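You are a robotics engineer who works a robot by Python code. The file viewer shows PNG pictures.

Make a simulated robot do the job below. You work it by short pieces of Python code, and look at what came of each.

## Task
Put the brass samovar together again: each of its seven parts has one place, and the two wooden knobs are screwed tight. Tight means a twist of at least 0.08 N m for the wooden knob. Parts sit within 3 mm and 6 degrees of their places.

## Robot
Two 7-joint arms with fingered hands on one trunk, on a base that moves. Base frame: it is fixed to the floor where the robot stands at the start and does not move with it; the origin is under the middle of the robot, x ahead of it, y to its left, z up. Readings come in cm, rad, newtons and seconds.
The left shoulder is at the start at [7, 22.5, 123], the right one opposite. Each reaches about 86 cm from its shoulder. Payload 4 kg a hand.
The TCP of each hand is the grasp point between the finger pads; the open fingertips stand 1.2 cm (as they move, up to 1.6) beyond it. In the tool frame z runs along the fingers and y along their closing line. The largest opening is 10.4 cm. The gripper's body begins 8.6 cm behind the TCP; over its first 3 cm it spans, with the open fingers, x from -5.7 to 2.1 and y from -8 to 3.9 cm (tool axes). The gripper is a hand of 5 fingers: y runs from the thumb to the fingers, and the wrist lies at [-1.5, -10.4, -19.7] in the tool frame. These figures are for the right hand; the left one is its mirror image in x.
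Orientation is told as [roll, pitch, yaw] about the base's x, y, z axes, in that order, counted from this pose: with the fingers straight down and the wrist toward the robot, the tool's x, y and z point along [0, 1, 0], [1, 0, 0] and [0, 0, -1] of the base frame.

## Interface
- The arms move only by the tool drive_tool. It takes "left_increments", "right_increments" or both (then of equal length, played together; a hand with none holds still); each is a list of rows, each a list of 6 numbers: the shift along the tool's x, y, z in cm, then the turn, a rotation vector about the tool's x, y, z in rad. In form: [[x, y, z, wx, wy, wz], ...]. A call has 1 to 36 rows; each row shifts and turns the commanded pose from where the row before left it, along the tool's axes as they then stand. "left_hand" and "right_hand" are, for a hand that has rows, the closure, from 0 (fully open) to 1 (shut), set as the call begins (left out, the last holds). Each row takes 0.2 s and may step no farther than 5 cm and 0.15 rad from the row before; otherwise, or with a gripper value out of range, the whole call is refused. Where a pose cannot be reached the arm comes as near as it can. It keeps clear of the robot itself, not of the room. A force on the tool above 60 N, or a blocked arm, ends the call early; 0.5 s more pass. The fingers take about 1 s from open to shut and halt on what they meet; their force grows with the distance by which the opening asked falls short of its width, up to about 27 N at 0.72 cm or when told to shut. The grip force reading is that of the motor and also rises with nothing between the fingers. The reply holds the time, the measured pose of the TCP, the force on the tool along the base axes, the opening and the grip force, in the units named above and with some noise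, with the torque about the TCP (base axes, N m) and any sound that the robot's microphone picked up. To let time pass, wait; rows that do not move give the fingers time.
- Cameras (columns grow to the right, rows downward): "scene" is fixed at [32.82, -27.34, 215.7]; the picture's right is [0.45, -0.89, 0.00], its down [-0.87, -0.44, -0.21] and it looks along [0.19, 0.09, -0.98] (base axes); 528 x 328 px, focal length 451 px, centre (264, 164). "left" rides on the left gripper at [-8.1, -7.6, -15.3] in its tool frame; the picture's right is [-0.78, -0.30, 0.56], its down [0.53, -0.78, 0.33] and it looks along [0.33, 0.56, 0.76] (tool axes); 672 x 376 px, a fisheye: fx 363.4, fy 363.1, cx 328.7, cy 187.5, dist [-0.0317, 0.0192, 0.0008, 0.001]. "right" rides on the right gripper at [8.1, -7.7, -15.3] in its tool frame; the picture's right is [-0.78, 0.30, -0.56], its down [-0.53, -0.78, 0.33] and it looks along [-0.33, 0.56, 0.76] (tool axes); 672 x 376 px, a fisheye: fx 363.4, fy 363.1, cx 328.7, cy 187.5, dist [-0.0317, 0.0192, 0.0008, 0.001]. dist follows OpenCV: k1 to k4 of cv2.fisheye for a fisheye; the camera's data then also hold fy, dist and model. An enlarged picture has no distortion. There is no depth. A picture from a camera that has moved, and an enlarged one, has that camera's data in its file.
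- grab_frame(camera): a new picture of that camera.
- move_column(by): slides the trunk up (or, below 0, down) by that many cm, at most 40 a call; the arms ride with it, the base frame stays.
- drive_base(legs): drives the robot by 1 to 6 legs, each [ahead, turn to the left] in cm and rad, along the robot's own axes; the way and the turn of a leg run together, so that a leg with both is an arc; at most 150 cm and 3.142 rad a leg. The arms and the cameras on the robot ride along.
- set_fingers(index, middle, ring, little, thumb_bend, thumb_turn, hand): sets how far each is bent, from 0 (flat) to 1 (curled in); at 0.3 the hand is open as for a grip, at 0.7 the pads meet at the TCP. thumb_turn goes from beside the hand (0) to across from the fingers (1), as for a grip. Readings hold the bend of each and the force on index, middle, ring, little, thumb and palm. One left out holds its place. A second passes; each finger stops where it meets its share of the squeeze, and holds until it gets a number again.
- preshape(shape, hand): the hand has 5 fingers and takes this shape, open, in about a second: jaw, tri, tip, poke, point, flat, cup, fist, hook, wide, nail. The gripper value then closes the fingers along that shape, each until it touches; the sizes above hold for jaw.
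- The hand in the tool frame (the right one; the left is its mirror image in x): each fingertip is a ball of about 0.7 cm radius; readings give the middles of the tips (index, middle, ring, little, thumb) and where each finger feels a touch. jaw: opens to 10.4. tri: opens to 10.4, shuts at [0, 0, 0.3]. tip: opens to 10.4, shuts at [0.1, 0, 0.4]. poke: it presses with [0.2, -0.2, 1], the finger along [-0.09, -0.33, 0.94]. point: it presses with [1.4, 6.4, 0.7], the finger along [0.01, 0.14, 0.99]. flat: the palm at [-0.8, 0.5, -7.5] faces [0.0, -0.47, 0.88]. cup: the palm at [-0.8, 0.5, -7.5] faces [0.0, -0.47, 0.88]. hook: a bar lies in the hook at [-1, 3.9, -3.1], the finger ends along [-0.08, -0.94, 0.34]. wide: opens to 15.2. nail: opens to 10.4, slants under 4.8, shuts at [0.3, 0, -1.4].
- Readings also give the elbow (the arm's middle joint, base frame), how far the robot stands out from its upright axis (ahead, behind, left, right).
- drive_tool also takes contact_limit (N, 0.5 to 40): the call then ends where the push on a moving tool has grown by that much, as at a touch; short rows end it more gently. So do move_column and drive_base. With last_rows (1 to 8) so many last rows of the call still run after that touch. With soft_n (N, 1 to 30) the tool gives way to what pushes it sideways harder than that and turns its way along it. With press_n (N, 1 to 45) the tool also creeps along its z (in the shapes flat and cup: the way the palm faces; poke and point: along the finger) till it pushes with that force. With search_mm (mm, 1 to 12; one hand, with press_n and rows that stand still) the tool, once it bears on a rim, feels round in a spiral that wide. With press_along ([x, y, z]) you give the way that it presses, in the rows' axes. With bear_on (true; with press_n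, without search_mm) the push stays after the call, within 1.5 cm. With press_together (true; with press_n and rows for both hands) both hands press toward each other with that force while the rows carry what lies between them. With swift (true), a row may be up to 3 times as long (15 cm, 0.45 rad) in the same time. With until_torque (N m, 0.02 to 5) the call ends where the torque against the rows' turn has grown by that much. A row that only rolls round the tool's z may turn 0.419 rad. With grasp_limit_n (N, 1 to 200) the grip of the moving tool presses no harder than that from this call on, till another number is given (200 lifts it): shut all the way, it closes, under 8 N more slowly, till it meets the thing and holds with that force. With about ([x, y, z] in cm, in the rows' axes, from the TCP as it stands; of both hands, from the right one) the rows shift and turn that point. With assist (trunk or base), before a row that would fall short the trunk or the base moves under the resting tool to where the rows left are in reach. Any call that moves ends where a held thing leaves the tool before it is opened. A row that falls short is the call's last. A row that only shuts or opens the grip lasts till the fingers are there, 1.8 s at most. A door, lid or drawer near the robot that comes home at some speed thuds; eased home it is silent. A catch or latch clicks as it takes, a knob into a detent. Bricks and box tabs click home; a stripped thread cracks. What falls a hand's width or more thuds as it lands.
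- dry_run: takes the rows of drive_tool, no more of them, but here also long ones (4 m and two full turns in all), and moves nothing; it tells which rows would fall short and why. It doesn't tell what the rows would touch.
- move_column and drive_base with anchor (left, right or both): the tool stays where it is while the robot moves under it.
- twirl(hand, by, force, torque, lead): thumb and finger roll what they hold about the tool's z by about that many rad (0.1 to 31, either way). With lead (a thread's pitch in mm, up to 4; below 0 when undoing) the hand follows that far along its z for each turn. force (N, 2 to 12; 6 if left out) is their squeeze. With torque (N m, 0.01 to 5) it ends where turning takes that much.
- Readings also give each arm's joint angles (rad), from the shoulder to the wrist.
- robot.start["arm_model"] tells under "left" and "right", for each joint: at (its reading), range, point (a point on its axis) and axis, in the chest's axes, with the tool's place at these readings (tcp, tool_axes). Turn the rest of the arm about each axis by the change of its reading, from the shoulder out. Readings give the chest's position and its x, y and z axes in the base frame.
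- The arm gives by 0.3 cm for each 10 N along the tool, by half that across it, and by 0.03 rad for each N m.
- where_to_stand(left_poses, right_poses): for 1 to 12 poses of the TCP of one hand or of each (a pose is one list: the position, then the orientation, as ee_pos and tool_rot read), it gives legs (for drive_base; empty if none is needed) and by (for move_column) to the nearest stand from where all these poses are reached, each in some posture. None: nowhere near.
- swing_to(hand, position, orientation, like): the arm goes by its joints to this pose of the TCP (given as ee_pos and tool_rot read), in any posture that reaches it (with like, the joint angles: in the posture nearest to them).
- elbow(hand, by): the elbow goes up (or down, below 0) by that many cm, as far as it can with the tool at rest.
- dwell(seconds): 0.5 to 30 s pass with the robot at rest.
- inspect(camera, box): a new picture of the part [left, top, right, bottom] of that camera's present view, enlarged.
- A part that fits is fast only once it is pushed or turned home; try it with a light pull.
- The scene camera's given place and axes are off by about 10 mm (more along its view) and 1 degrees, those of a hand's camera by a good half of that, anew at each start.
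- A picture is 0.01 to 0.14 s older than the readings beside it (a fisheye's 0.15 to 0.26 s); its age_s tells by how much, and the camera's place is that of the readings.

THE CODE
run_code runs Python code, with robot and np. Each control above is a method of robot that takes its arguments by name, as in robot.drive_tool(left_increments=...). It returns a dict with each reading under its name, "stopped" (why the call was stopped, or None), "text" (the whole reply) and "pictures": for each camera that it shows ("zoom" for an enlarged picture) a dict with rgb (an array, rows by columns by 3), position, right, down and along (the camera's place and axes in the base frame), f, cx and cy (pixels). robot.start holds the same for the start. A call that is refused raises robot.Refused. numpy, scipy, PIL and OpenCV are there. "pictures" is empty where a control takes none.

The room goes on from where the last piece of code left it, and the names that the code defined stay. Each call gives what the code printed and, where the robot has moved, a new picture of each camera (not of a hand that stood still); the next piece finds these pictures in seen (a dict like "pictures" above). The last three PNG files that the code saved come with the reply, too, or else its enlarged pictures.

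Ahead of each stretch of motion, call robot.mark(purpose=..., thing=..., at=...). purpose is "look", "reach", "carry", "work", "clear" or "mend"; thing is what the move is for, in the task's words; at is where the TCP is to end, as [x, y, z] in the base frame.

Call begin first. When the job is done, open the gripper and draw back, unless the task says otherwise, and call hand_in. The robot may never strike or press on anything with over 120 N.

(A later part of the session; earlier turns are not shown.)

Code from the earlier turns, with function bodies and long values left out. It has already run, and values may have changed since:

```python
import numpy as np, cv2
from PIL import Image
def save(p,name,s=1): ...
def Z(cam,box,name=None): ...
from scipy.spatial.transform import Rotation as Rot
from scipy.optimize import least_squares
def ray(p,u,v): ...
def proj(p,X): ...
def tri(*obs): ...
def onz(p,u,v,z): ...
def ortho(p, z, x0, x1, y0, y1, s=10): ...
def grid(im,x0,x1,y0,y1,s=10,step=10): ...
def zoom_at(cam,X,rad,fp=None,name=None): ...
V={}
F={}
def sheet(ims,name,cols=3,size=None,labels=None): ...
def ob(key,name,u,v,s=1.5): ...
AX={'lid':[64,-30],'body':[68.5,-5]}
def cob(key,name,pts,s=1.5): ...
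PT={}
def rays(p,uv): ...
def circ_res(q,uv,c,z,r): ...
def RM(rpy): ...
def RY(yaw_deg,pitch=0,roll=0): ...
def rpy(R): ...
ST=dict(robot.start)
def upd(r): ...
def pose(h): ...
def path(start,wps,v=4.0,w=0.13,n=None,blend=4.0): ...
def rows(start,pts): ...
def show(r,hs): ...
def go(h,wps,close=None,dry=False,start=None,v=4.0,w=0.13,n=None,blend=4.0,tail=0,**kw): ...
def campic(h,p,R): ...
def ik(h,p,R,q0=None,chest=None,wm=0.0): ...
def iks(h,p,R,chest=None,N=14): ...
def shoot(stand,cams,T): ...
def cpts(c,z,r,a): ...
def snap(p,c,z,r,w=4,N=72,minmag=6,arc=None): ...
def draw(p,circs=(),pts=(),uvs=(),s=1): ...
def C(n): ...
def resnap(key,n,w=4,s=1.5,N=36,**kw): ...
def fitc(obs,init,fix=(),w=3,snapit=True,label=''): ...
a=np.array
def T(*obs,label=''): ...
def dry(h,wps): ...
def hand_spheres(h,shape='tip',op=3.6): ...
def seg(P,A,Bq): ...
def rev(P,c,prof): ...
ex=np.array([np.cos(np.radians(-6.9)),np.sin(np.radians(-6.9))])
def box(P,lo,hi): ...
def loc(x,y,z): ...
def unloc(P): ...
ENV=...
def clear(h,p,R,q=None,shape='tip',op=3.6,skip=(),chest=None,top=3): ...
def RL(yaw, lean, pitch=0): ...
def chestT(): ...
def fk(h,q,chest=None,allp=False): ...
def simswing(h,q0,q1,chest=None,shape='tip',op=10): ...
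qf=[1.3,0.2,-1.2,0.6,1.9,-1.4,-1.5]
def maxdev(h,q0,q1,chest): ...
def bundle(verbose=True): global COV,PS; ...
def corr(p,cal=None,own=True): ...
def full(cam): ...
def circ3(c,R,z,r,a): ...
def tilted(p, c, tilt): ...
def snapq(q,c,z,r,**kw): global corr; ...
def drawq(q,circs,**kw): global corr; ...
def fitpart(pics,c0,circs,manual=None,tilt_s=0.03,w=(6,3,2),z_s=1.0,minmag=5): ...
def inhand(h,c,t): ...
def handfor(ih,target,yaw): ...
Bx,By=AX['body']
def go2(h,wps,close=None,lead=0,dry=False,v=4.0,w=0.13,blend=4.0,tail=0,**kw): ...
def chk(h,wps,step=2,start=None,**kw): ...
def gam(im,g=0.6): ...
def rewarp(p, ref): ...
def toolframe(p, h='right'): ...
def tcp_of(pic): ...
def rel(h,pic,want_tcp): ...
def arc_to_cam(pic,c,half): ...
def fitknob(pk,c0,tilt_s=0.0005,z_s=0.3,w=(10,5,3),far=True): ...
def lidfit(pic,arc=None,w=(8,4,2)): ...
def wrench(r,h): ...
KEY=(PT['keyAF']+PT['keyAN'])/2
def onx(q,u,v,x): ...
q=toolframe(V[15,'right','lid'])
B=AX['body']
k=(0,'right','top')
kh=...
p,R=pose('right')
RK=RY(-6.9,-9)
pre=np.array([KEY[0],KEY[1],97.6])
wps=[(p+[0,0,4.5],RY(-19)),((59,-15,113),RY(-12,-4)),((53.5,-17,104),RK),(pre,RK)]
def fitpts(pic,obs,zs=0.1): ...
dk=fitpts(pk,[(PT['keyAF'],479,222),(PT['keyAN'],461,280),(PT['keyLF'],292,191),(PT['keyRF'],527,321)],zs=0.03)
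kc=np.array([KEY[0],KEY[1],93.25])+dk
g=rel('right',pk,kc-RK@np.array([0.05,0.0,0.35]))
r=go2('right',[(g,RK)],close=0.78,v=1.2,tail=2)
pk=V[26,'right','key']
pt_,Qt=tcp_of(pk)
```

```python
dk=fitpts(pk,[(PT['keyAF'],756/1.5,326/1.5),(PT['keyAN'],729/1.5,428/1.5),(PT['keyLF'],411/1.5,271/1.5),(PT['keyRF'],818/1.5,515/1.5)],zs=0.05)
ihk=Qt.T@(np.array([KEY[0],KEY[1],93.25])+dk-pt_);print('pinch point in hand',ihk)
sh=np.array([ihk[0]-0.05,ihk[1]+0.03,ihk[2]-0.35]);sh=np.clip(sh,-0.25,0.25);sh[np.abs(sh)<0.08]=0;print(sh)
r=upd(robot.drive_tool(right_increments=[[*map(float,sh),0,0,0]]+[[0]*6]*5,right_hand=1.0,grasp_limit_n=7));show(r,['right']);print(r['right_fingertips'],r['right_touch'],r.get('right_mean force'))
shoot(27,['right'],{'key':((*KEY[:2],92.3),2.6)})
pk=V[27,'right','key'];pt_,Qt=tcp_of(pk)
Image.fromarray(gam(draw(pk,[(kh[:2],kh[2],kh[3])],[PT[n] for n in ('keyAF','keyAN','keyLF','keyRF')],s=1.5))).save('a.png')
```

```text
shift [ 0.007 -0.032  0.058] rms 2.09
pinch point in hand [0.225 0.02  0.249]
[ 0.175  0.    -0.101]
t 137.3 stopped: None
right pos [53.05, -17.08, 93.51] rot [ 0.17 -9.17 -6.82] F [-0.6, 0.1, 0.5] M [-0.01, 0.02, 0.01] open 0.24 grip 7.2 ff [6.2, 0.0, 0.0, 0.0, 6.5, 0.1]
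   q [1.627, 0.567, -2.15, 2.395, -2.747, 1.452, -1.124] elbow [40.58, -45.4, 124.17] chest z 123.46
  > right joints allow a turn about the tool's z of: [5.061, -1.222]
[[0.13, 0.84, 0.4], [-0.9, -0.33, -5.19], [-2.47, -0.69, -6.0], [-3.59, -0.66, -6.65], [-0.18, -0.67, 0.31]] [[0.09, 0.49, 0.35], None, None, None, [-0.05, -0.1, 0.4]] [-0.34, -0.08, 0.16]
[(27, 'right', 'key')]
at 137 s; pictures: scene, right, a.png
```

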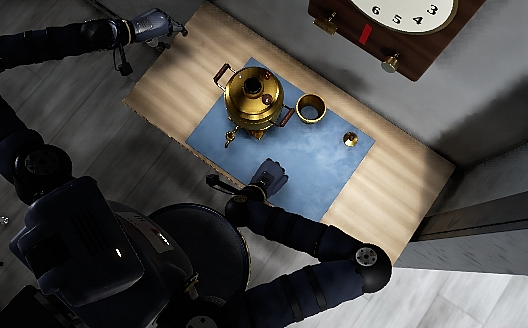

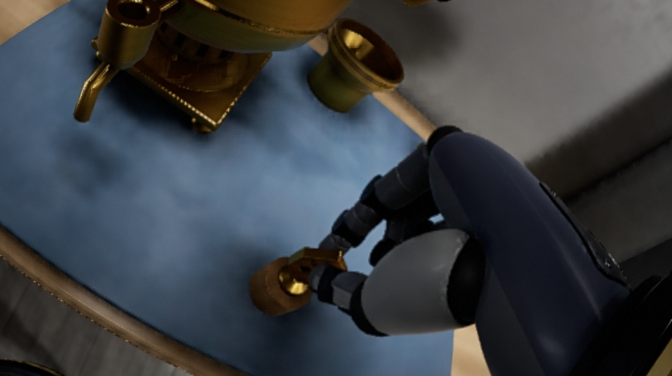

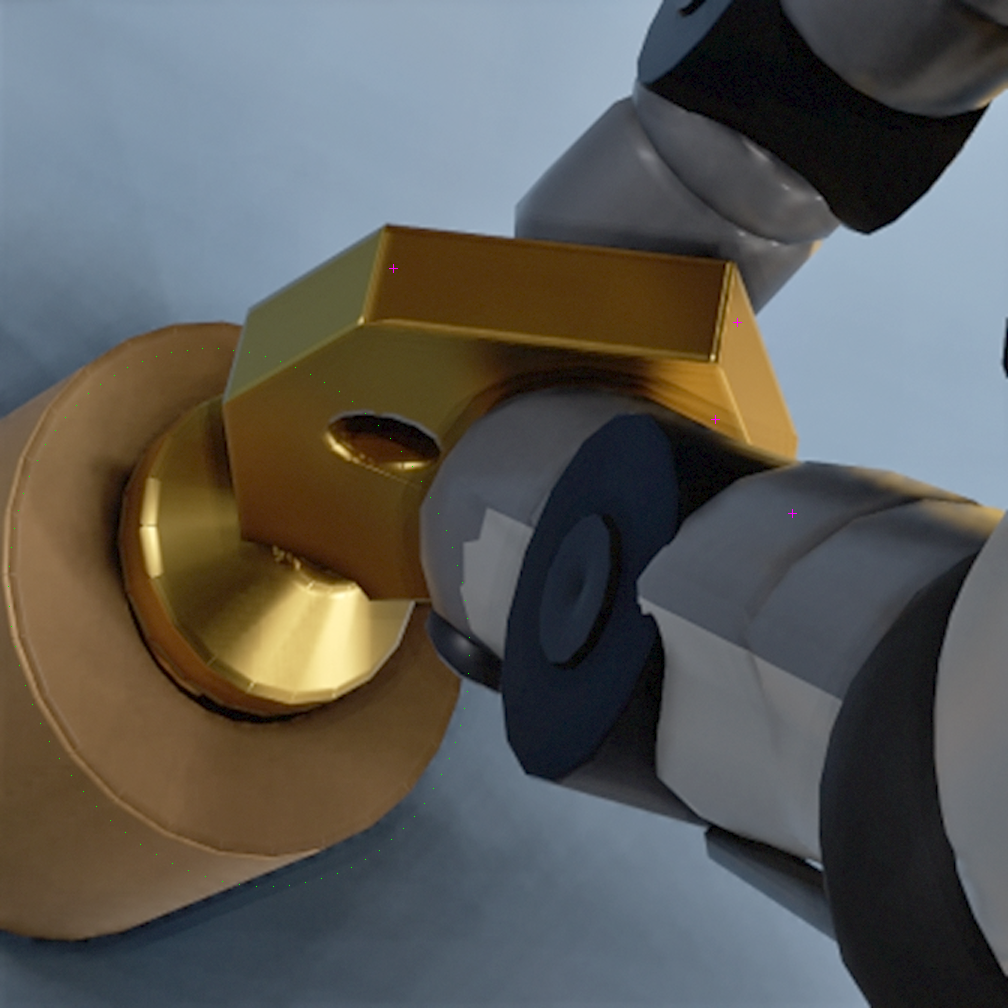

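```python
p,R=pose('right');TP=AX['tap']+[0.04,0.03]
off=p[:2]-KEY[:2]-[0.1,0]
tgt=np.array([*(TP+off),105.4])
wps=[(p+[0,0,6],RK),((54.2,-13,104),RK),(tgt+[-0.5,-1.5,0.6],RK),(tgt,RK)]
chk('right',wps,op=0.5,skip=('table',),blend=2)
robot.mark(purpose='carry',thing='tap key',at=[*map(float,tgt[:2]),102.0])
st=pose('right');pts=[(p+[0,0,z],R) for z in (0.4,1.0,1.8,2.9)]
pts+=path((p+[0,0,2.9],R),wps,v=2.6,blend=2)[1:]
rw=rows(st,pts)+[[0]*6]*2
print(robot.dry_run(right_increments=rw)['text'].split('\n')[0])
r=upd(robot.drive_tool(right_increments=rw));show(r,['right']);print(r['right_fingertips'],r['right_touch'],r.get('right_mean force'))
p,R=pose('right')
shoot(28,['right'],{'key':(p-[0,0,3.6],4.2),'plug':(p-[0,0,5.8],2.5)})
Image.fromarray(gam(draw(V[28,'right','key'],[C('tap_top')],s=1.5))).save('a.png');Image.fromarray(gam(draw(V[28,'right','plug'],[C('tap_top')],s=1.5))).save('b.png')
```

```text
[ 53.  -17.1  94.8] [(7.4, 'hR', 'finger'), (8.1, 'body', 'finger')]
   [ 53.3 -16.1 100.6] [(5.9, 'hR', 'finger'), (7.1, 'body', 'finger')]
   [ 54.8 -10.4 104.7] [(4.1, 'body', 'finger'), (7.0, 'hR', 'finger')]
   [ 56.1  -4.5 105.7] [(2.1, 'body', 'finger'), (5.0, 'chimney', 'finger')]
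every row is in reach
t 140.6 stopped: None
right pos [56.61, -3.32, 105.37] rot [-0.11 -8.82 -6.65] F [0.3, 0.0, -0.6] M [-0.01, 0.03, 0.03] open 0.13 grip 7.0 ff [6.3, 0.0, 0.1, 0.0, 6.4, 0.1]
   q [1.834, 0.147, -1.787, 2.159, -2.197, 1.578, -1.155] elbow [46.88, -33.06, 132.36] chest z 123.69
  > right joints allow a turn about the tool's z of: [4.712, -1.222]
[[0.18, 0.96, 0.45], [-0.91, -0.15, -5.92], [-2.5, -0.48, -6.55], [-3.67, -0.56, -6.99], [-0.02, -0.7, 0.35]] [[0.11, 0.51, 0.41], None, None, None, [0.06, -0.2, 0.47]] [0.06, -0.06, -0.86]
[(28, 'right', 'key'), (28, 'right', 'plug')]
at 141 s; pictures: scene, right, a.png, b.png
```

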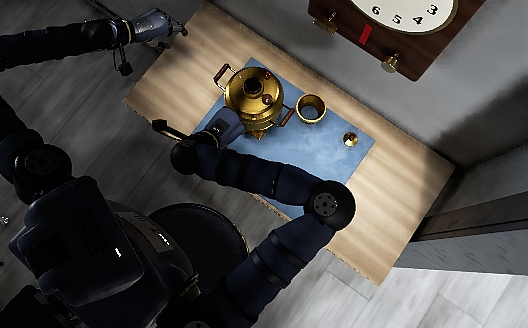

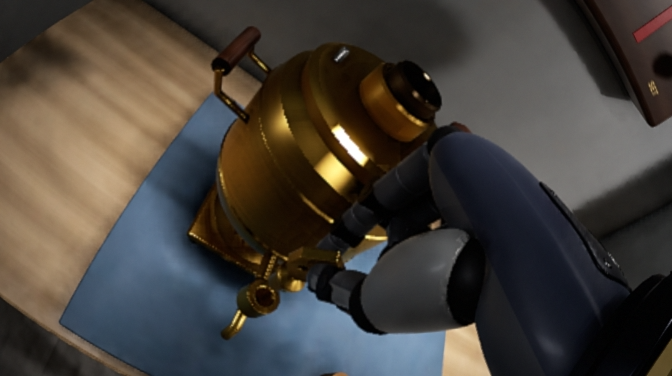

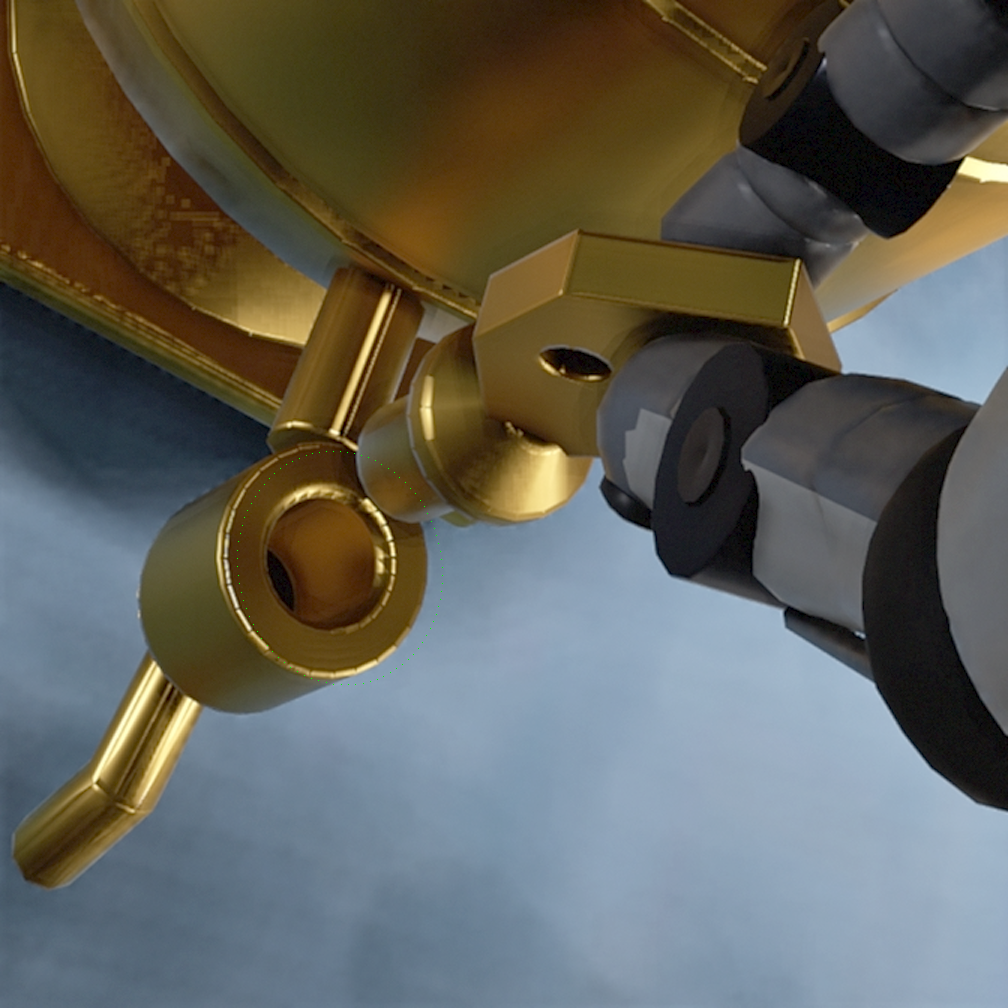

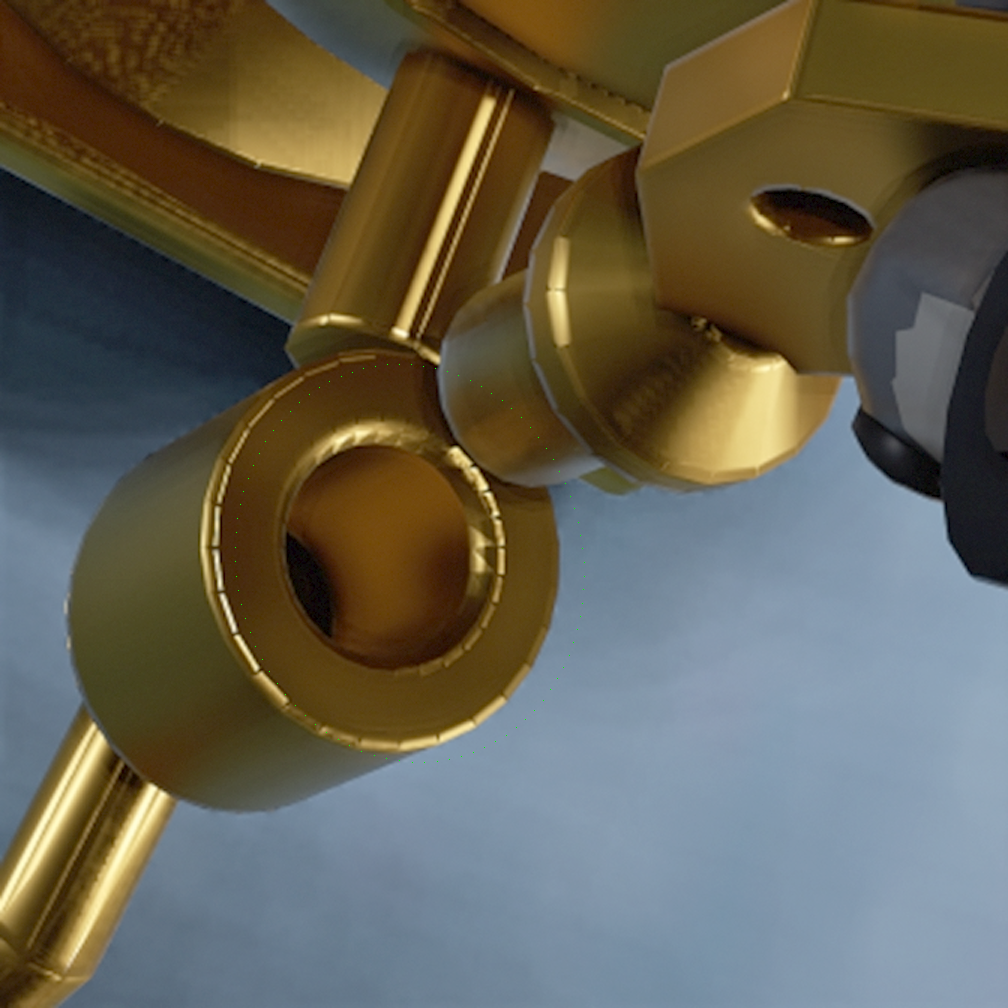

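```python
# model of the key from the picture in which it still stood upright
p26=V[26,'right','key'];q=corr(p26)
dk=fitpts(p26,[(PT['keyAF'],756/1.5,326/1.5),(PT['keyAN'],729/1.5,428/1.5),(PT['keyLF'],411/1.5,271/1.5),(PT['keyRF'],818/1.5,515/1.5)],zs=0.05)
O=np.array([KEY[0],KEY[1],93.25])+dk;Rk0=Rot.from_euler('z',-6.9,degrees=True).as_matrix()
def onface(u,v,n):
    o,d=ray(q,u/1.5,v/1.5);o=Rk0.T@(o-O);d=Rk0.T@d;return o+d*(n-o[0])/d[0]
KM={k:onface(u,v,n) for k,(u,v,n) in {'AF':(756,326,.29),'AN':(729,428,-.29),'LF':(411,271,.29),'LN':(381,365,-.29),'LLF':(271,360,.29),'LLN':(244,446,-.29),'BLN':(260,595,-.29),'hole':(401,496,-.29),'RN':(796,617,-.29)}.items()}
for k,v in KM.items(): print(k,v)
cc=fitc([(p26,a([(160,580),(300,762),(215,715),(190,495),(380,735)])/1.5)],[*O[:2],89.9,.95],fix=(0,1),snapit=False,label='cone base')
cb=fitc([(p26,a([(140,590),(300,778),(195,715)])/1.5)],[*O[:2],89.6,cc[3]],fix=(0,1,3),snapit=False,label='collar low')
pa,pb=V[28,'right','key'],V[28,'right','plug'];pt_,Qt=tcp_of(pa)
def inframe(p,c,Rm):
    q=corr(p);q['position']=Rm.T@(q['position']-c)
    for k in ('right','down','along'): q[k]=Rm.T@q[k]
    return q
def fitkey(pts,circ,pt_,Qt,touch,x0=None):
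    def f(x):
        Rm=Rot.from_rotvec(x[3:6]).as_matrix()@Rk0;c=x[:3];out=[]
        for p,n,u,v in pts: out.append(proj(corr(p),c+Rm@KM[n])-np.array([u,v])/1.5)
        for p,z,r,uv in circ: out.append(circ_res(inframe(p,c,Rm),np.array(uv)/1.5,(0,0),x[6] if z is None else z,x[7] if r is None else r)*0.7)
        out.append([(Rm.T@(pt_+Qt@touch-c))[0]/0.04,(x[6]+5.3)/0.5,(x[7]-0.58)/0.05])
        return np.concatenate(out)
    r=least_squares(f,np.array([*(pt_-[0,0,.35]),0,0,0,-5.3,.58]));x=r.x
    print('key',x[:3],'rot deg',np.degrees(x[3:6]),'plug',x[6:],'rms %.2f'%np.sqrt((r.fun**2).mean()));return x
x=fitkey([(pa,'AF',801,258),(pa,'AN',789,326),(pa,'LF',579,230),(pa,'LN',562,291),(pa,'LLF',491,276),(pa,'LLN',473,335),(pa,'BLN',487,413),(pa,'hole',575,363),(pb,'LN',793,95),(pb,'LLF',665,68),(pb,'LLN',637,165),(pb,'BLN',660,308),(pb,'hole',812,217)],
 [(pb,cc[2]-O[2],cc[3],[(547,290),(600,425),(700,482),(575,195),(820,420)]),(pb,cb[2]-O[2],cb[3],[(524,320),(560,420),(615,470)]),(pb,None,None,[(439,375),(470,455),(530,486),(470,295)])],pt_,Qt,np.array([0.08,0.14,0.43]))
Rm=Rot.from_rotvec(x[3:6]).as_matrix()@Rk0;tipk=x[:3]+Rm@[0,0,x[6]];print('tip',tipk,'in hand',Qt.T@(x[:3]-pt_))
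tq=fitc([(pb,a([(207,550),(370,351),(559,560),(400,752),(260,680),(250,415),(510,690)])/1.5)],[*AX['tap'],98.03,1.2],fix=(2,),label='tap top')
th=fitc([(pb,a([(285,540),(370,445),(470,560),(390,668)])/1.5)],[*tq[:2],97.9,.65],fix=(0,1),snapit=False,label='bore')
Image.fromarray(gam(drawq(inframe(pb,x[:3],Rm),[((0,0),cc[2]-O[2],cc[3]),((0,0),cb[2]-O[2],cb[3]),((0,0),x[6],x[7])],pts=KM.values(),s=1.5))).save('a.png')
```

```text
shift [ 0.007 -0.032  0.058] rms 2.09
AF [0.29  0.005 0.98 ]
AN [-0.29  -0.017  0.92 ]
LF [ 0.29   1.407 -0.223]
LN [-0.29   1.402 -0.227]
LLF [ 0.29   1.387 -1.676]
LLN [-0.29   1.396 -1.614]
BLN [-0.29   0.429 -2.975]
hole [-0.29   0.585 -1.244]
RN [-0.29  -1.427 -0.269]
cone base [ 53.073 -17.118  89.909   0.918] rms 0.92 n 5
collar low [ 53.073 -17.118  89.683   0.918] rms 4.71 n 3
key [ 56.748  -3.006 105.219] rot deg [ 0.396 -2.77   4.153] plug [-5.215  0.606] rms 1.24
tip [ 56.999  -2.961 100.011] in hand [0.154 0.151 0.223]
tap top [56.575 -3.201 98.03   1.18 ] rms 1.11 n 34
bore [56.575 -3.201 97.875  0.634] rms 4.04 n 4
at 141 s; pictures: a.png
```

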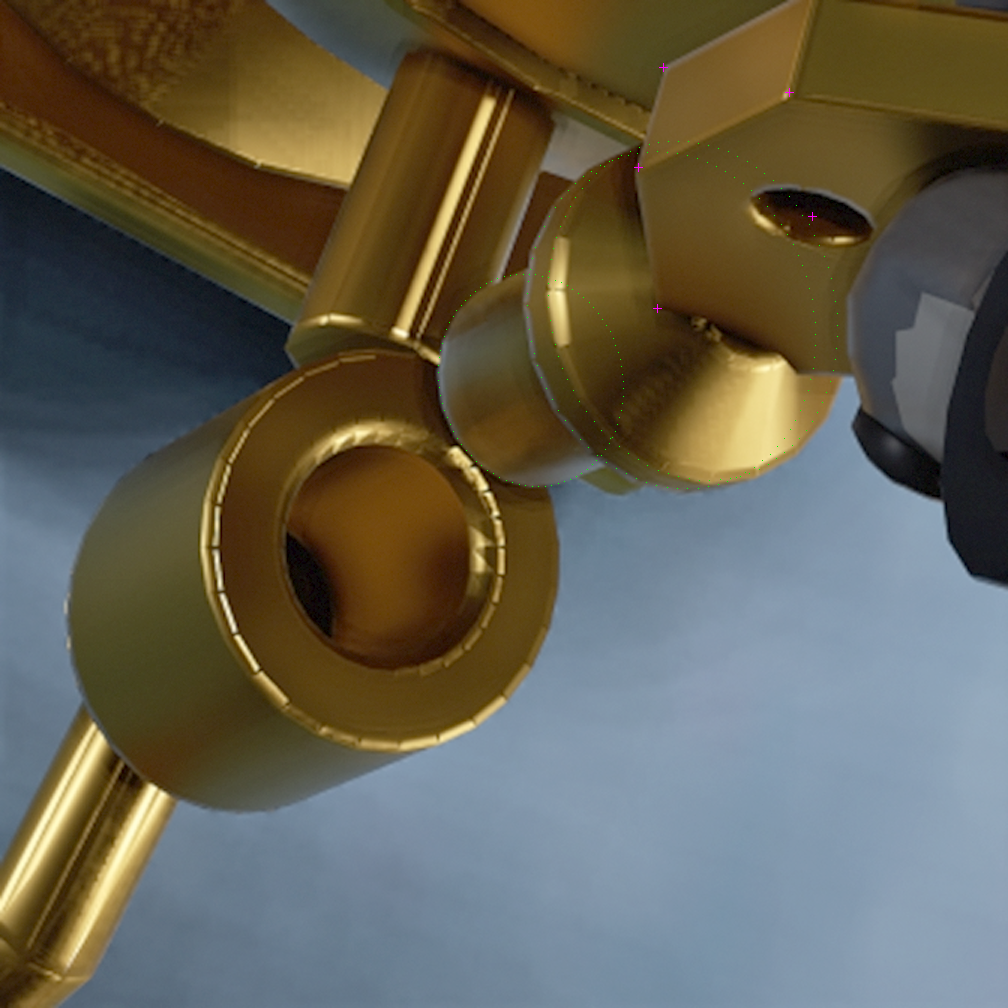

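```python
shoot(28,['right'],{'c_nl':(PT['c_nl'],1.5),'c_fl':(PT['c_fl'],1.5),'lid':((Bx,By,109.5),6)})
sheet([gam(draw(V[28,'right',k],[C('chim_in'),(AX['body'],108.05,5.8)],[PT['c_nl'],PT['c_fl']])) for k in ('c_nl','c_fl','lid')],'a.png',2)
print(pt_,pose('right')[0],tcp_of(V[28,'right','lid'])[0])
```

```text
[(28, 'right', 'key'), (28, 'right', 'plug'), (28, 'right', 'c_nl'), (28, 'right', 'c_fl'), (28, 'right', 'lid')]
[ 56.548  -3.137 105.417] [ 56.61  -3.32 105.37] [ 56.548  -3.137 105.417]
at 141 s; pictures: a.png
```

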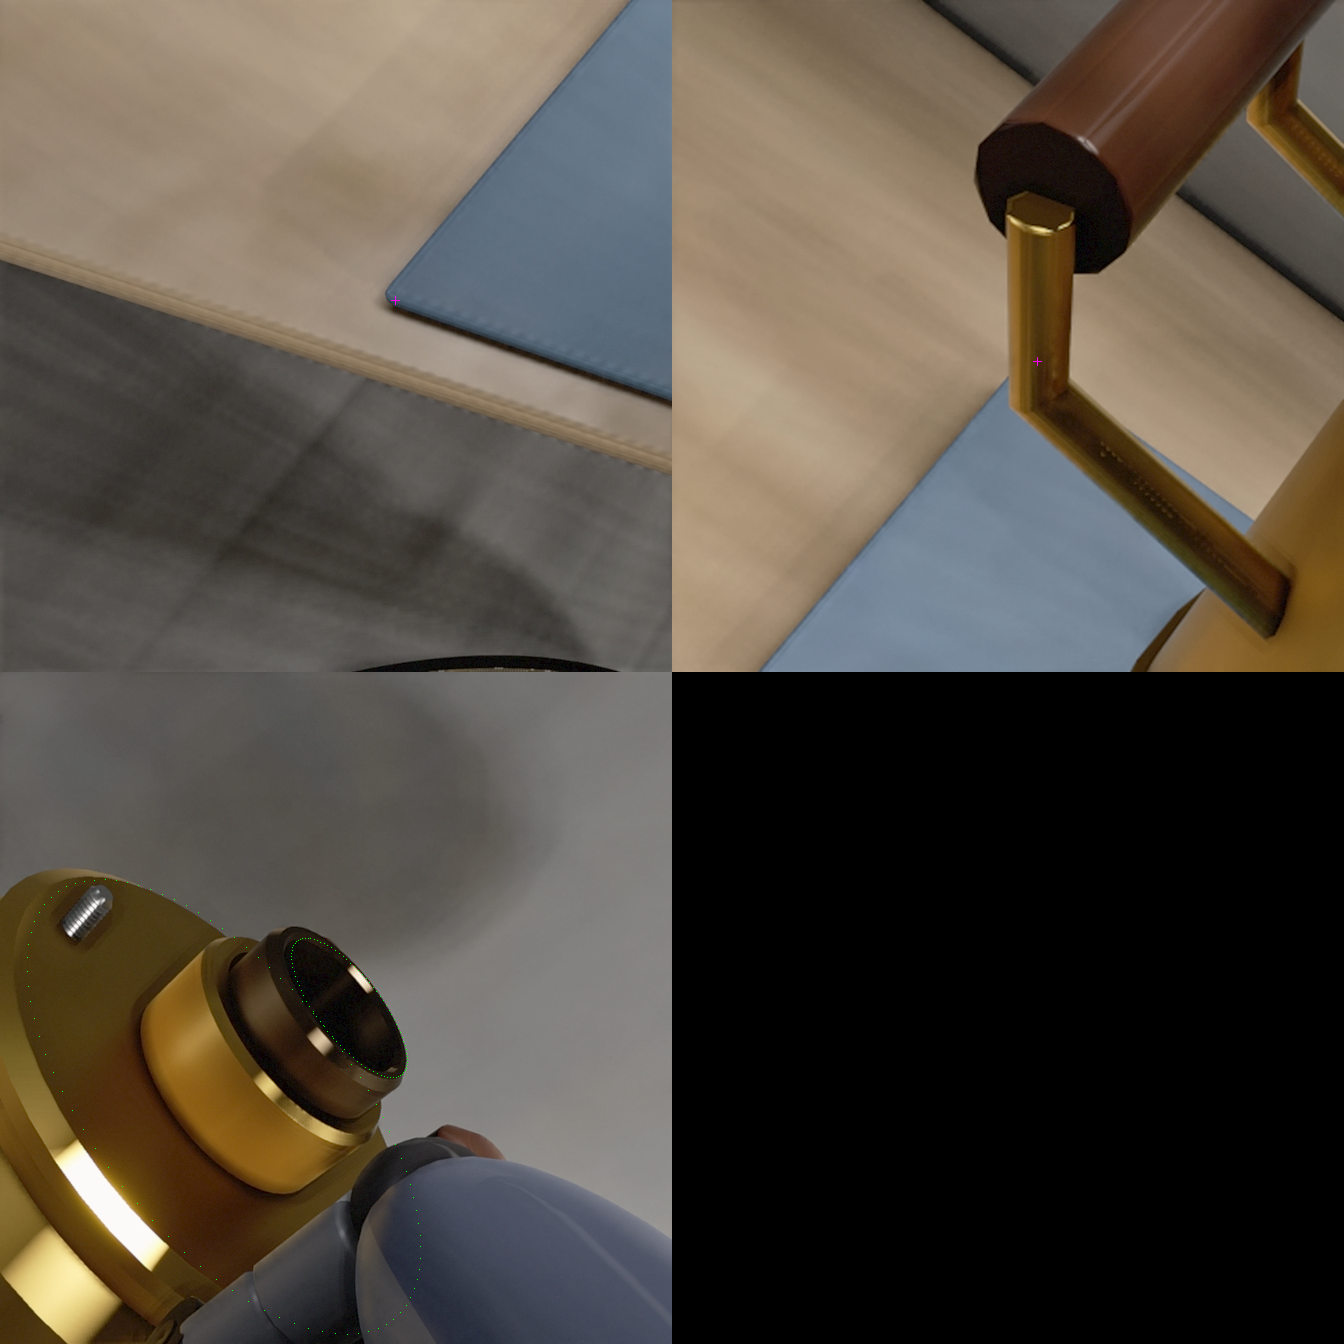

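```python
p,R=pose('right');dpic=pt_-p   # picture frame minus readings' frame
dR=Rot.from_rotvec(np.radians([-0.3,1.4,-4.0])).as_matrix()
R2=dR@R;arm=dR@(tipk-pt_)
def tcp_for_tip(z): return np.array([tq[0],tq[1],z])-arm-dpic
pts=[(tcp_for_tip(99.7),Rot.from_rotvec(np.radians([-0.15,.7,-2.0])).as_matrix()@R),(tcp_for_tip(99.2),R2),(tcp_for_tip(98.7),R2)]+[(tcp_for_tip(98.7-0.27*k),R2) for k in range(1,11)]
print(pts[2][0],pts[-1][0],np.degrees(rpy(R2)))
r=upd(robot.drive_tool(right_increments=rows((p,R),pts),contact_limit=2.5));show(r,['right']);print(r['right_fingertips'],r['right_touch'])
p,R=pose('right')
shoot(29,['right'],{'key':(p-[0,0,2.6],3.6)})
Image.fromarray(gam(draw(V[29,'right','key'],[C('tap_top')],s=1.5))).save('a.png');print(tcp_of(V[29,'right','key'])[0])
```

```text
[ 56.308  -3.504 104.07 ] [ 56.308  -3.504 101.37 ] [ -0.626  -7.485 -10.574]
t 143.7 stopped: stopped in row 13 (right hand): the force on the tool changed by as much as was asked; the commanded pose now lies on the row's line, as far along as the tool got
right pos [56.25, -3.53, 101.88] rot [ -0.86  -7.51 -10.6 ] F [2.1, 1.2, -0.1] M [0.01, 0.03, 0.01] open 0.08 grip 6.9 ff [7.5, 0.1, 0.0, 0.0, 5.6, 0.1]
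   q [1.777, 0.099, -1.848, 2.128, -2.225, 1.613, -1.073] elbow [47.55, -31.37, 129.89] chest z 123.69
  > right joints allow a turn about the tool's z of: [4.538, -1.396]
  > heard: snap
  > stopped in row 13 (right hand): the force on the tool changed by as much as was asked; the commanded pose now lies on the row's line, as far along as the tool got
[[0.18, 0.96, 0.45], [-0.91, -0.15, -5.92], [-2.5, -0.48, -6.55], [-3.67, -0.56, -6.99], [0.2, -0.68, 0.32]] [[0.08, 0.46, 0.4], None, None, None, [0.11, -0.19, 0.4]]
[(29, 'right', 'key')]
[ 56.24   -3.363 101.872]
at 144 s; pictures: scene, right, a.png
```

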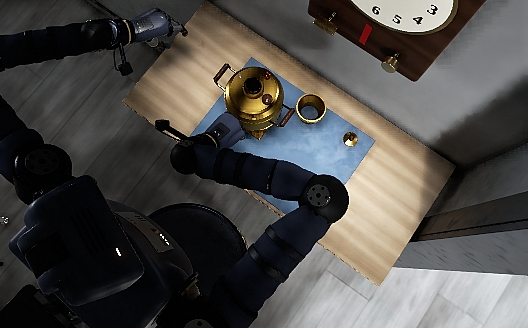

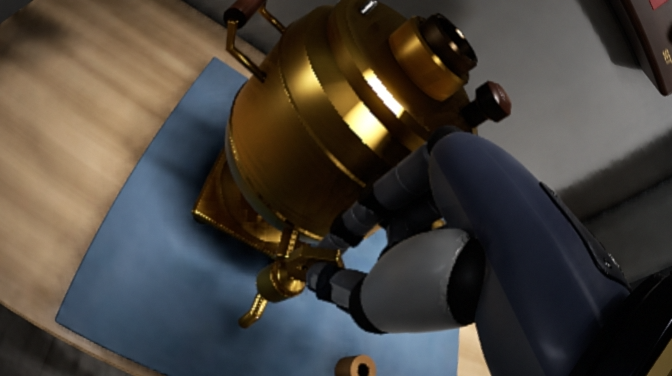

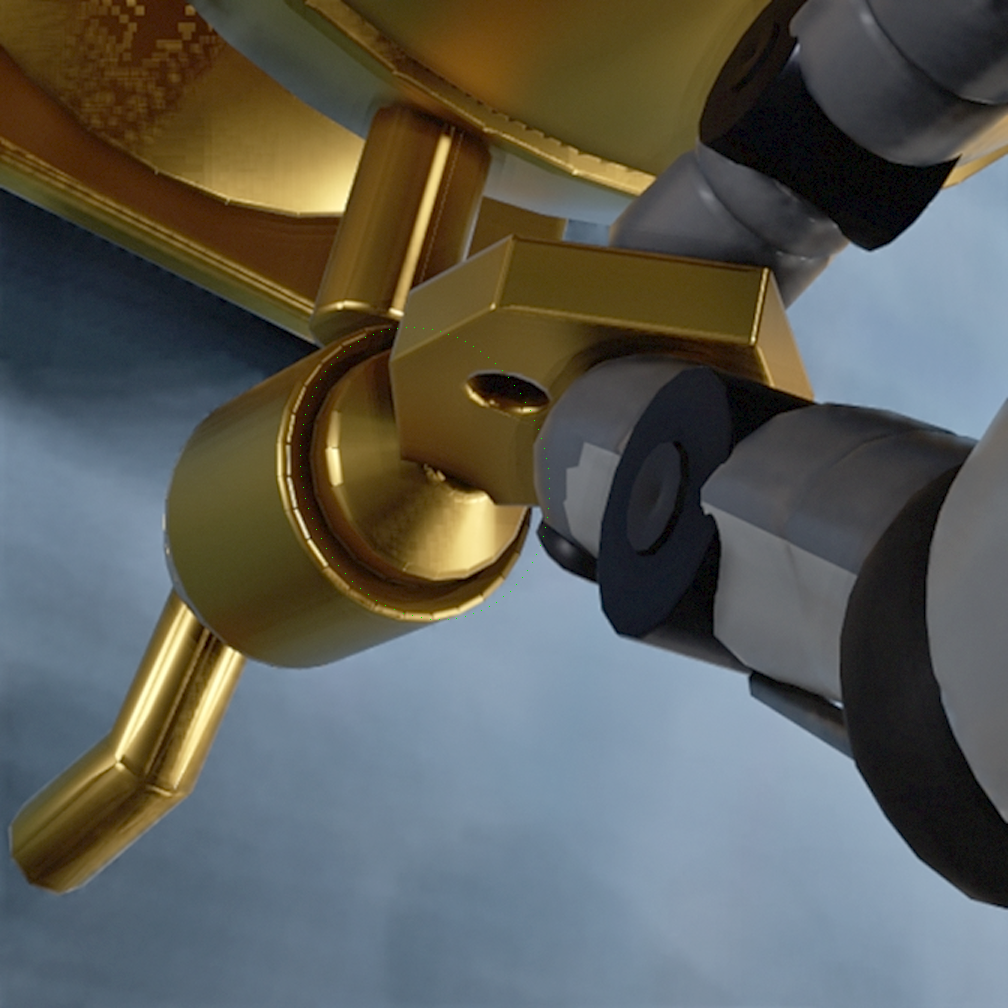

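```python
p,R=pose('right');CP=AX['cap']
wps=[(p+[-0.1,0,4.2],R),((54.5,-16,107),RY(-10,-4)),((66,-30,103),RY(-10)),((CP[0],CP[1],95.5),RY(-10))]
go2('right',wps,dry=True,blend=2.5);chk('right',wps,op=1.7,skip=('table',),blend=2.5)
robot.mark(purpose='clear',thing='tap key',at=(p+[-0.1,0,4.2]).tolist())
r=go2('right',wps,close=0.83,lead=2,blend=2.5,tail=2)
shoot(30,['right','scene'],{'cap':((*CP,89),2.8),'tap':((56.5,-3.4,100),3)})
save(V[30,'scene','tap'],'b.png',2);Image.fromarray(gam(draw(V[30,'right','cap'],[C('cap_rim')],[PT['captop']]))).save('a.png')
```

```text
14 rows: every row is in reach
   [ 56.2  -3.5 103.2] [(0.6, 'body', 'finger'), (4.6, 'chimney', 'finger')]
   [ 55.7  -7.1 106.3] [(2.5, 'body', 'finger'), (5.4, 'chimney', 'finger')]
   [ 54.8 -14.8 106.8] [(5.9, 'hR', 'finger'), (7.1, 'body', 'finger')]
   [ 58.6 -21.1 105.6] [(5.5, 'hR', 'finger'), (9.5, 'body', 'finger')]
   [ 63.5 -27.  103.9] [(10.0, 'hR', 'finger'), (13.0, 'crown', 'finger')]
   [ 68.8 -30.8 100.5] [(10.6, 'crown', 'finger'), (11.1, 'hR', 'cam')]
   [ 73.6 -32.3  96.3] [(7.9, 'hR', 'cam'), (7.9, 'wall', 'finger')]
t 148.5 stopped: None
right pos [74.45, -32.58, 95.62] rot [  0.29  -0.11 -10.43] F [0.7, -0.2, 0.1] M [0.05, 0.02, 0.0] open 1.47 grip 0.0 ff [0.0, 0.1, 0.0, 0.0, 0.1, 0.0]
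   q [1.627, 0.674, -1.915, 1.517, -2.105, 0.871, -2.04] elbow [38.22, -47.77, 124.64] chest z 123.71
  > right joints allow a turn about the tool's z of: [1.92, -0.524]
[(30, 'right', 'cap'), (30, 'scene', 'cap'), (30, 'scene', 'tap')]
at 148 s; pictures: scene, right, b.png, a.png
```

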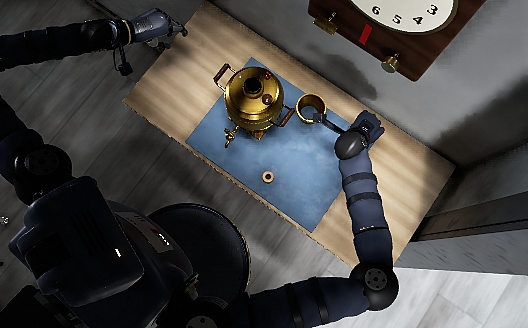

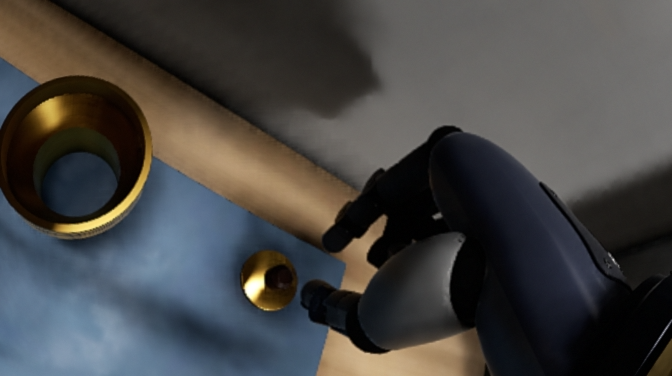

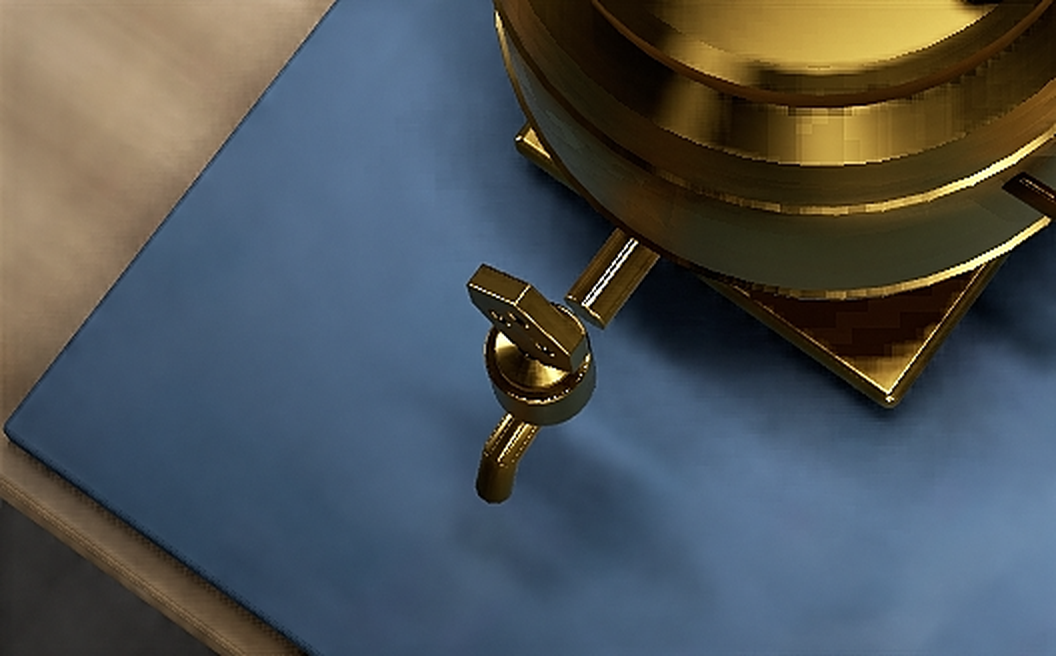

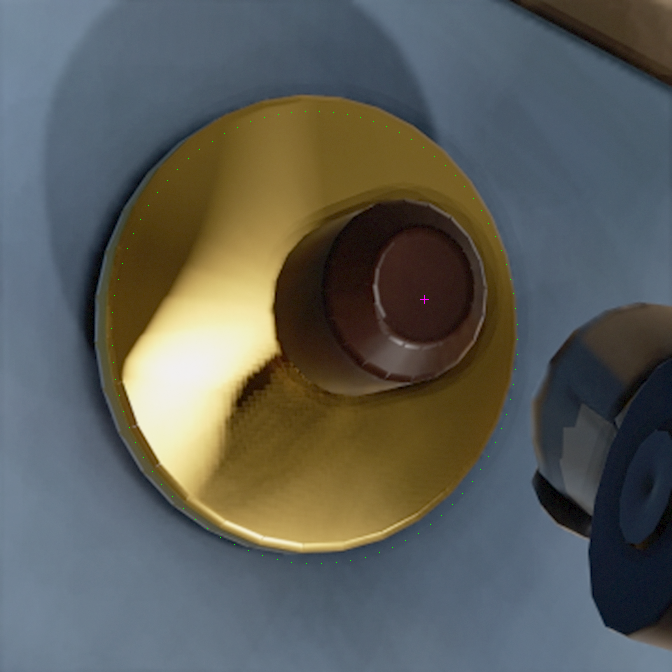

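```python
hl1=T(((1,'right','top'),708-672,240),((0,'scene','top'),190/2,197/2),((0,'left','top'),22,580),label='left handle near')
hl2=T(((1,'right','top'),872-672,190),((0,'scene','top'),315/2,45/2),label='left handle far')
print(unloc(hl1),unloc(hl2),'wall',unloc(onz(corr(F[0,'scene']),206,1,86.6)),unloc(onz(corr(F[0,'scene']),455,166,86.6)))
ENV['body']=lambda P:rev(P,AX['body'],[(0,87),(4.8,87.01),(4.5,91),(5,93.5),(7.3,95.6),(7.8,97),(7.8,104.3),(7.5,105.7),(6.3,106.8),(6.3,107.7),(5.8,108.1),(0,108.11)])
ENV['chimney']=lambda P:rev(P,AX['body'],[(0,108),(2.65,108.01),(2.65,110.05),(2.05,110.06),(2.05,111.1),(0,111.11)])
ENV['plate']=lambda P:box(P,(-5.6,-5.6,87),(5.6,5.6,89))
ENV['table']=lambda P:box(P,(-20,-58,80),(23,36,87.25))
ENV['crown']=lambda P:rev(P,AX['crown'],[(0,87),(3,87.01),(3,91),(4.25,93),(4.25,93.9),(0,93.91)])
ENV['wall']=lambda P:21.6-(P[:,:2]-AX['body'])@ex
for s_,n_ in ((1,'hL'),(-1,'hR')):
    ENV[n_]=lambda P,s=s_:np.min([seg(P,loc(-2.5,s*10.55,104.85),loc(2.5,s*10.55,104.85))-0.9]+[seg(P,loc(x,s*7,102.6),loc(x,s*10,103))-0.5 for x in(-2.7,2.7)],0)
K2=np.array([*AX['knob2'],89.4])
ql=ST['left_joint angles']
for yaw,lean in [(-100,0),(-105,0),(-108,0),(-112,0)]:
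    R=RL(yaw,lean);p=K2-0.38*R[:,2];q,e,m=ik('left',p,R,qf);print(yaw,lean,q.round(2),round(e,2),round(m,2),clear('left',p,R,q,top=5))
for W2,y2,p2 in [((71,21,102),-48,-20),((72,20,101),-52,-17)]:
    q2,e,m=ik('left',np.array(W2),RY(y2,p2),[*ql[:4],1.7,-1,-.5]);print(W2,y2,q2.round(2),round(e,2),round(m,2));
    p0,p1=fk('left',ql)[0],fk('left',q2)[0]
    for t in np.linspace(0,1,9):
        q=np.array(ql)+t*(q2-ql);P,Q=fk('left',q);print('   ',P.round(0),'dev %.0f'%seg(P[None],p0,p1)[0],clear('left',P,Q,q,op=4.4,top=2))
```

```text
left handle near [ 66.344   6.143 104.766] [0.007 0.018 0.025]
left handle far [ 71.71    5.436 104.532] [0.047 0.047]
[ -2.636  10.633 104.766] [  2.776  10.576 104.532] wall [21.596 34.928 86.6  ] [ 21.691 -55.795  86.6  ]
-100 0 [ 1.19  0.44 -1.24  0.91  1.81 -1.22 -1.24] 0.0 0.78 [(1.2, 'body', 'finger'), (1.2, 'hL', 'cam'), (2.8, 'table', 'finger'), (3.9, 'plate', 'finger'), (5.2, 'wall', 'palm')]
-105 0 [ 1.21  0.4  -1.24  0.83  1.83 -1.29 -1.35] 0.0 0.72 [(1.0, 'body', 'finger'), (1.9, 'hL', 'cam'), (2.8, 'table', 'finger'), (3.7, 'plate', 'finger'), (4.3, 'wall', 'wrist')]
-108 0 [ 1.21  0.38 -1.24  0.79  1.84 -1.33 -1.42] 0.0 0.68 [(0.9, 'body', 'finger'), (2.4, 'hL', 'cam'), (2.8, 'table', 'finger'), (3.5, 'plate', 'finger'), (3.8, 'wall', 'wrist')]
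-112 0 [ 1.23  0.34 -1.24  0.72  1.85 -1.38 -1.5 ] 0.0 0.63 [(0.7, 'body', 'finger'), (2.8, 'table', 'finger'), (3.0, 'hL', 'cam'), (3.1, 'wall', 'wrist'), (3.3, 'plate', 'finger')]
(71, 21, 102) -48 [ 1.04  1.51 -1.23  1.98  1.78 -0.44 -0.37] 0.0 0.54
    [ 72.  22. 102.] dev 0 [(9.0, 'table', 'finger'), (13.2, 'hL', 'finger')]
    [ 70.  17. 105.] dev 5 [(9.0, 'table', 'finger'), (9.4, 'hL', 'finger')]
    [ 71.  15. 111.] dev 11 [(9.0, 'table', 'finger'), (9.1, 'hL', 'thumb')]
    [ 74.  17. 115.] dev 14 [(9.0, 'table', 'finger'), (11.8, 'hL', 'curled')]
    [ 78.  21. 116.] dev 16 [(9.0, 'table', 'finger'), (12.0, 'wall', 'finger')]
    [ 80.  25. 113.] dev 14 [(9.0, 'table', 'finger'), (10.9, 'wall', 'finger')]
    [ 80.  26. 108.] dev 10 [(9.0, 'table', 'finger'), (11.9, 'wall', 'finger')]
    [ 76.  25. 103.] dev 5 [(9.0, 'table', 'finger'), (13.6, 'hL', 'finger')]
    [ 71.  21. 102.] dev 0 [(9.0, 'table', 'finger'), (11.2, 'hL', 'finger')]
(72, 20, 101) -52 [ 1.04  1.42 -1.2   1.9   1.81 -0.55 -0.45] 0.0 0.62
    [ 72.  22. 102.] dev 0 [(9.0, 'table', 'finger'), (13.2, 'hL', 'finger')]
    [ 71.  17. 106.] dev 6 [(9.0, 'table', 'finger'), (9.3, 'hL', 'finger')]
    [ 72.  15. 112.] dev 12 [(9.0, 'table', 'finger'), (9.4, 'hL', 'thumb')]
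    [ 76.  17. 116.] dev 15 [(9.0, 'table', 'finger'), (12.3, 'hL', 'curled')]
    [ 80.  21. 117.] dev 17 [(9.0, 'table', 'finger'), (10.1, 'wall', 'finger')]
    [ 82.  25. 113.] dev 15 [(8.8, 'wall', 'finger'), (9.0, 'table', 'finger')]
    [ 82.  27. 107.] dev 12 [(9.0, 'table', 'finger'), (9.9, 'wall', 'finger')]
    [ 78.  25. 102.] dev 6 [(9.0, 'table', 'finger'), (12.7, 'wall', 'curled')]
    [ 72.  20. 101.] dev 0 [(9.0, 'table', 'finger'), (10.0, 'hL', 'finger')]
at 148 s; pictures: none, as the robot has not moved
```

```python
W2=[71.,21.,102.];R2=RY(-48,-20);q2,e,m=ik('left',np.array(W2),R2,[*ql[:4],1.7,-1,-.5])
robot.mark(purpose='reach',thing='wooden knob',at=[78.8,-0.2,89.8])
r=upd(robot.swing_to(hand='left',position=W2,orientation=[float(x) for x in rpy(R2)],like=[float(x) for x in q2]));show(r,['left'])
RG2=RL(-104,3)
wps=[((77.5,15,97),RY(-85,-5)),((79.3,7,94.3),RG2),((79.2,2.2,93.4),RG2)]
go2('left',wps,dry=True,v=3,blend=2.5)
dry('left',wps+[((78.8,-.16,92.8),RG2),((78.8,-.16,89.8),RG2)])
chk('left',wps,op=4.2,skip=('table',),blend=2.5)
```

```text
t 153.9 stopped: None
left pos [71.01, 21.08, 102.05] rot [  0.23 -20.05 -47.9 ] F [-0.5, 0.6, 0.0] M [0.02, -0.02, 0.0] open 4.41 grip 0.0 ff [0.0, 0.0, 0.0, 0.0, 0.0, 0.0]
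   q [1.131, 1.511, -1.319, 1.974, 1.787, -0.438, -0.377] elbow [36.0, 51.82, 122.25] chest z 123.37
12 rows: every row is in reach
every row is in reach
left fingertips at the last pose, as now bent (base frame): [[78.0, -3.1, 89.4], [79.9, -0.2, 94.4], [81.6, -0.3, 95.1], [82.8, -0.5, 95.7], [79.4, 2.6, 89.4]]
   [ 71.4  20.7 101.8] [(10.9, 'hL', 'finger'), (14.7, 'body', 'finger')]
   [ 73.3  19.  100.3] [(8.8, 'hL', 'finger'), (12.8, 'body', 'finger')]
   [75.5 16.9 98.6] [(7.4, 'hL', 'finger'), (10.6, 'wall', 'curled')]
   [77.6 14.2 96.8] [(6.4, 'hL', 'finger'), (7.9, 'wall', 'curled')]
   [78.9  8.9 94.9] [(4.8, 'hL', 'palm'), (5.0, 'body', 'finger')]
   [79.2  3.4 93.6] [(2.2, 'body', 'finger'), (3.4, 'wall', 'wrist')]
at 154 s; pictures: scene, left
```

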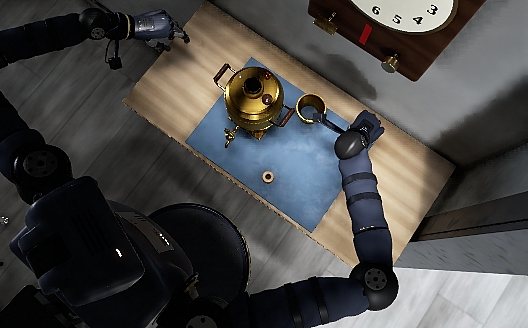

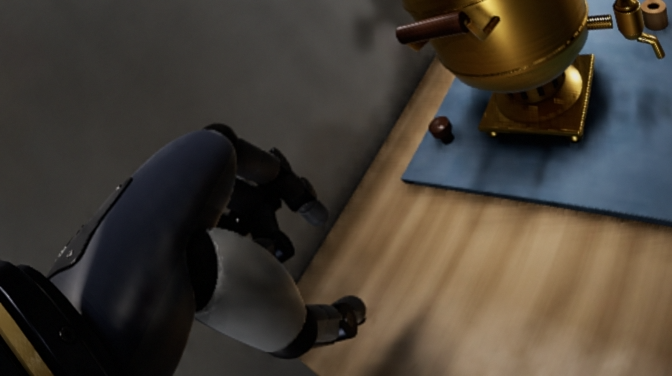

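```python
shoot(31,['left'],{'knob2':((*AX['knob2'],88.7),2.5),'c_fl':(PT['c_fl'],2),'tap':((56.6,-3.3,98),2.5)})
wps[-1]=((79.25,3.0,93.6),RG2)
r=go2('left',wps,v=3,blend=2.5,tail=2)
shoot(32,['left'],{'knob2':((*AX['knob2'],89),2.5),'c_fl':(PT['c_fl'],2),'crown':((*AX['crown'],92),5)})
sheet([gam(draw(V[k],[C('k2_top'),C('crown_in'),C('tap_top')],[PT['c_fl']])) for k in V if k[0] in(31,32)],'a.png',3)
```

```text
[(31, 'left', 'knob2'), (31, 'left', 'c_fl'), (31, 'left', 'tap')]
t 156.7 stopped: None
left pos [79.26, 2.78, 93.48] rot [  -3.21   -0.4  -103.93] F [-0.5, 0.3, 0.3] M [0.02, 0.01, -0.02] open 4.41 grip 0.0 ff [0.0, 0.0, 0.0, 0.0, 0.1, 0.0]
   q [1.297, 0.454, -1.321, 0.817, 1.955, -1.368, -1.34] elbow [56.74, 26.87, 115.77] chest z 123.7
  > left joints allow a turn about the tool's z of: [0.349, -3.665]
[(32, 'left', 'knob2'), (32, 'left', 'c_fl'), (32, 'left', 'crown')]
at 157 s; pictures: scene, left
```

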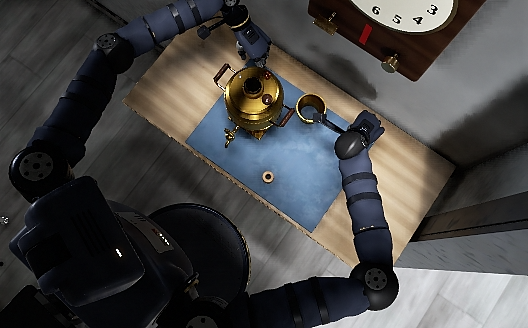

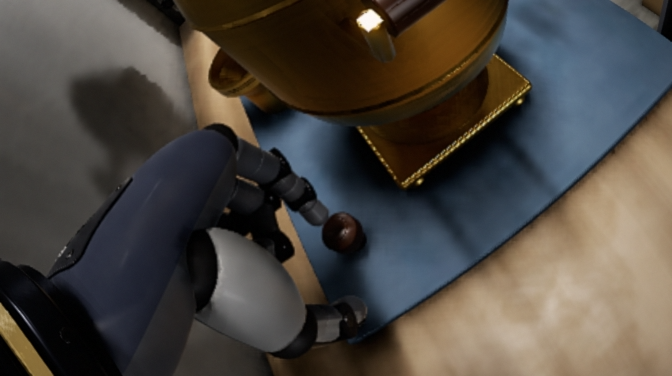

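```python
sheet([gam(draw(V[k],[C('k2_top'),C('crown_in'),C('tap_top')],[PT['c_fl']])) for k in [(31,'left','knob2'),(31,'left','c_fl'),(31,'left','tap'),(32,'left','knob2')]],'d.png',2)
sheet([gam(draw(V[k],[C('k2_top'),C('crown_in'),C('tap_top')],[PT['c_fl']])) for k in [(32,'left','c_fl'),(32,'left','crown')]],'e.png',2)
```

```text
at 157 s; pictures: d.png, e.png
```

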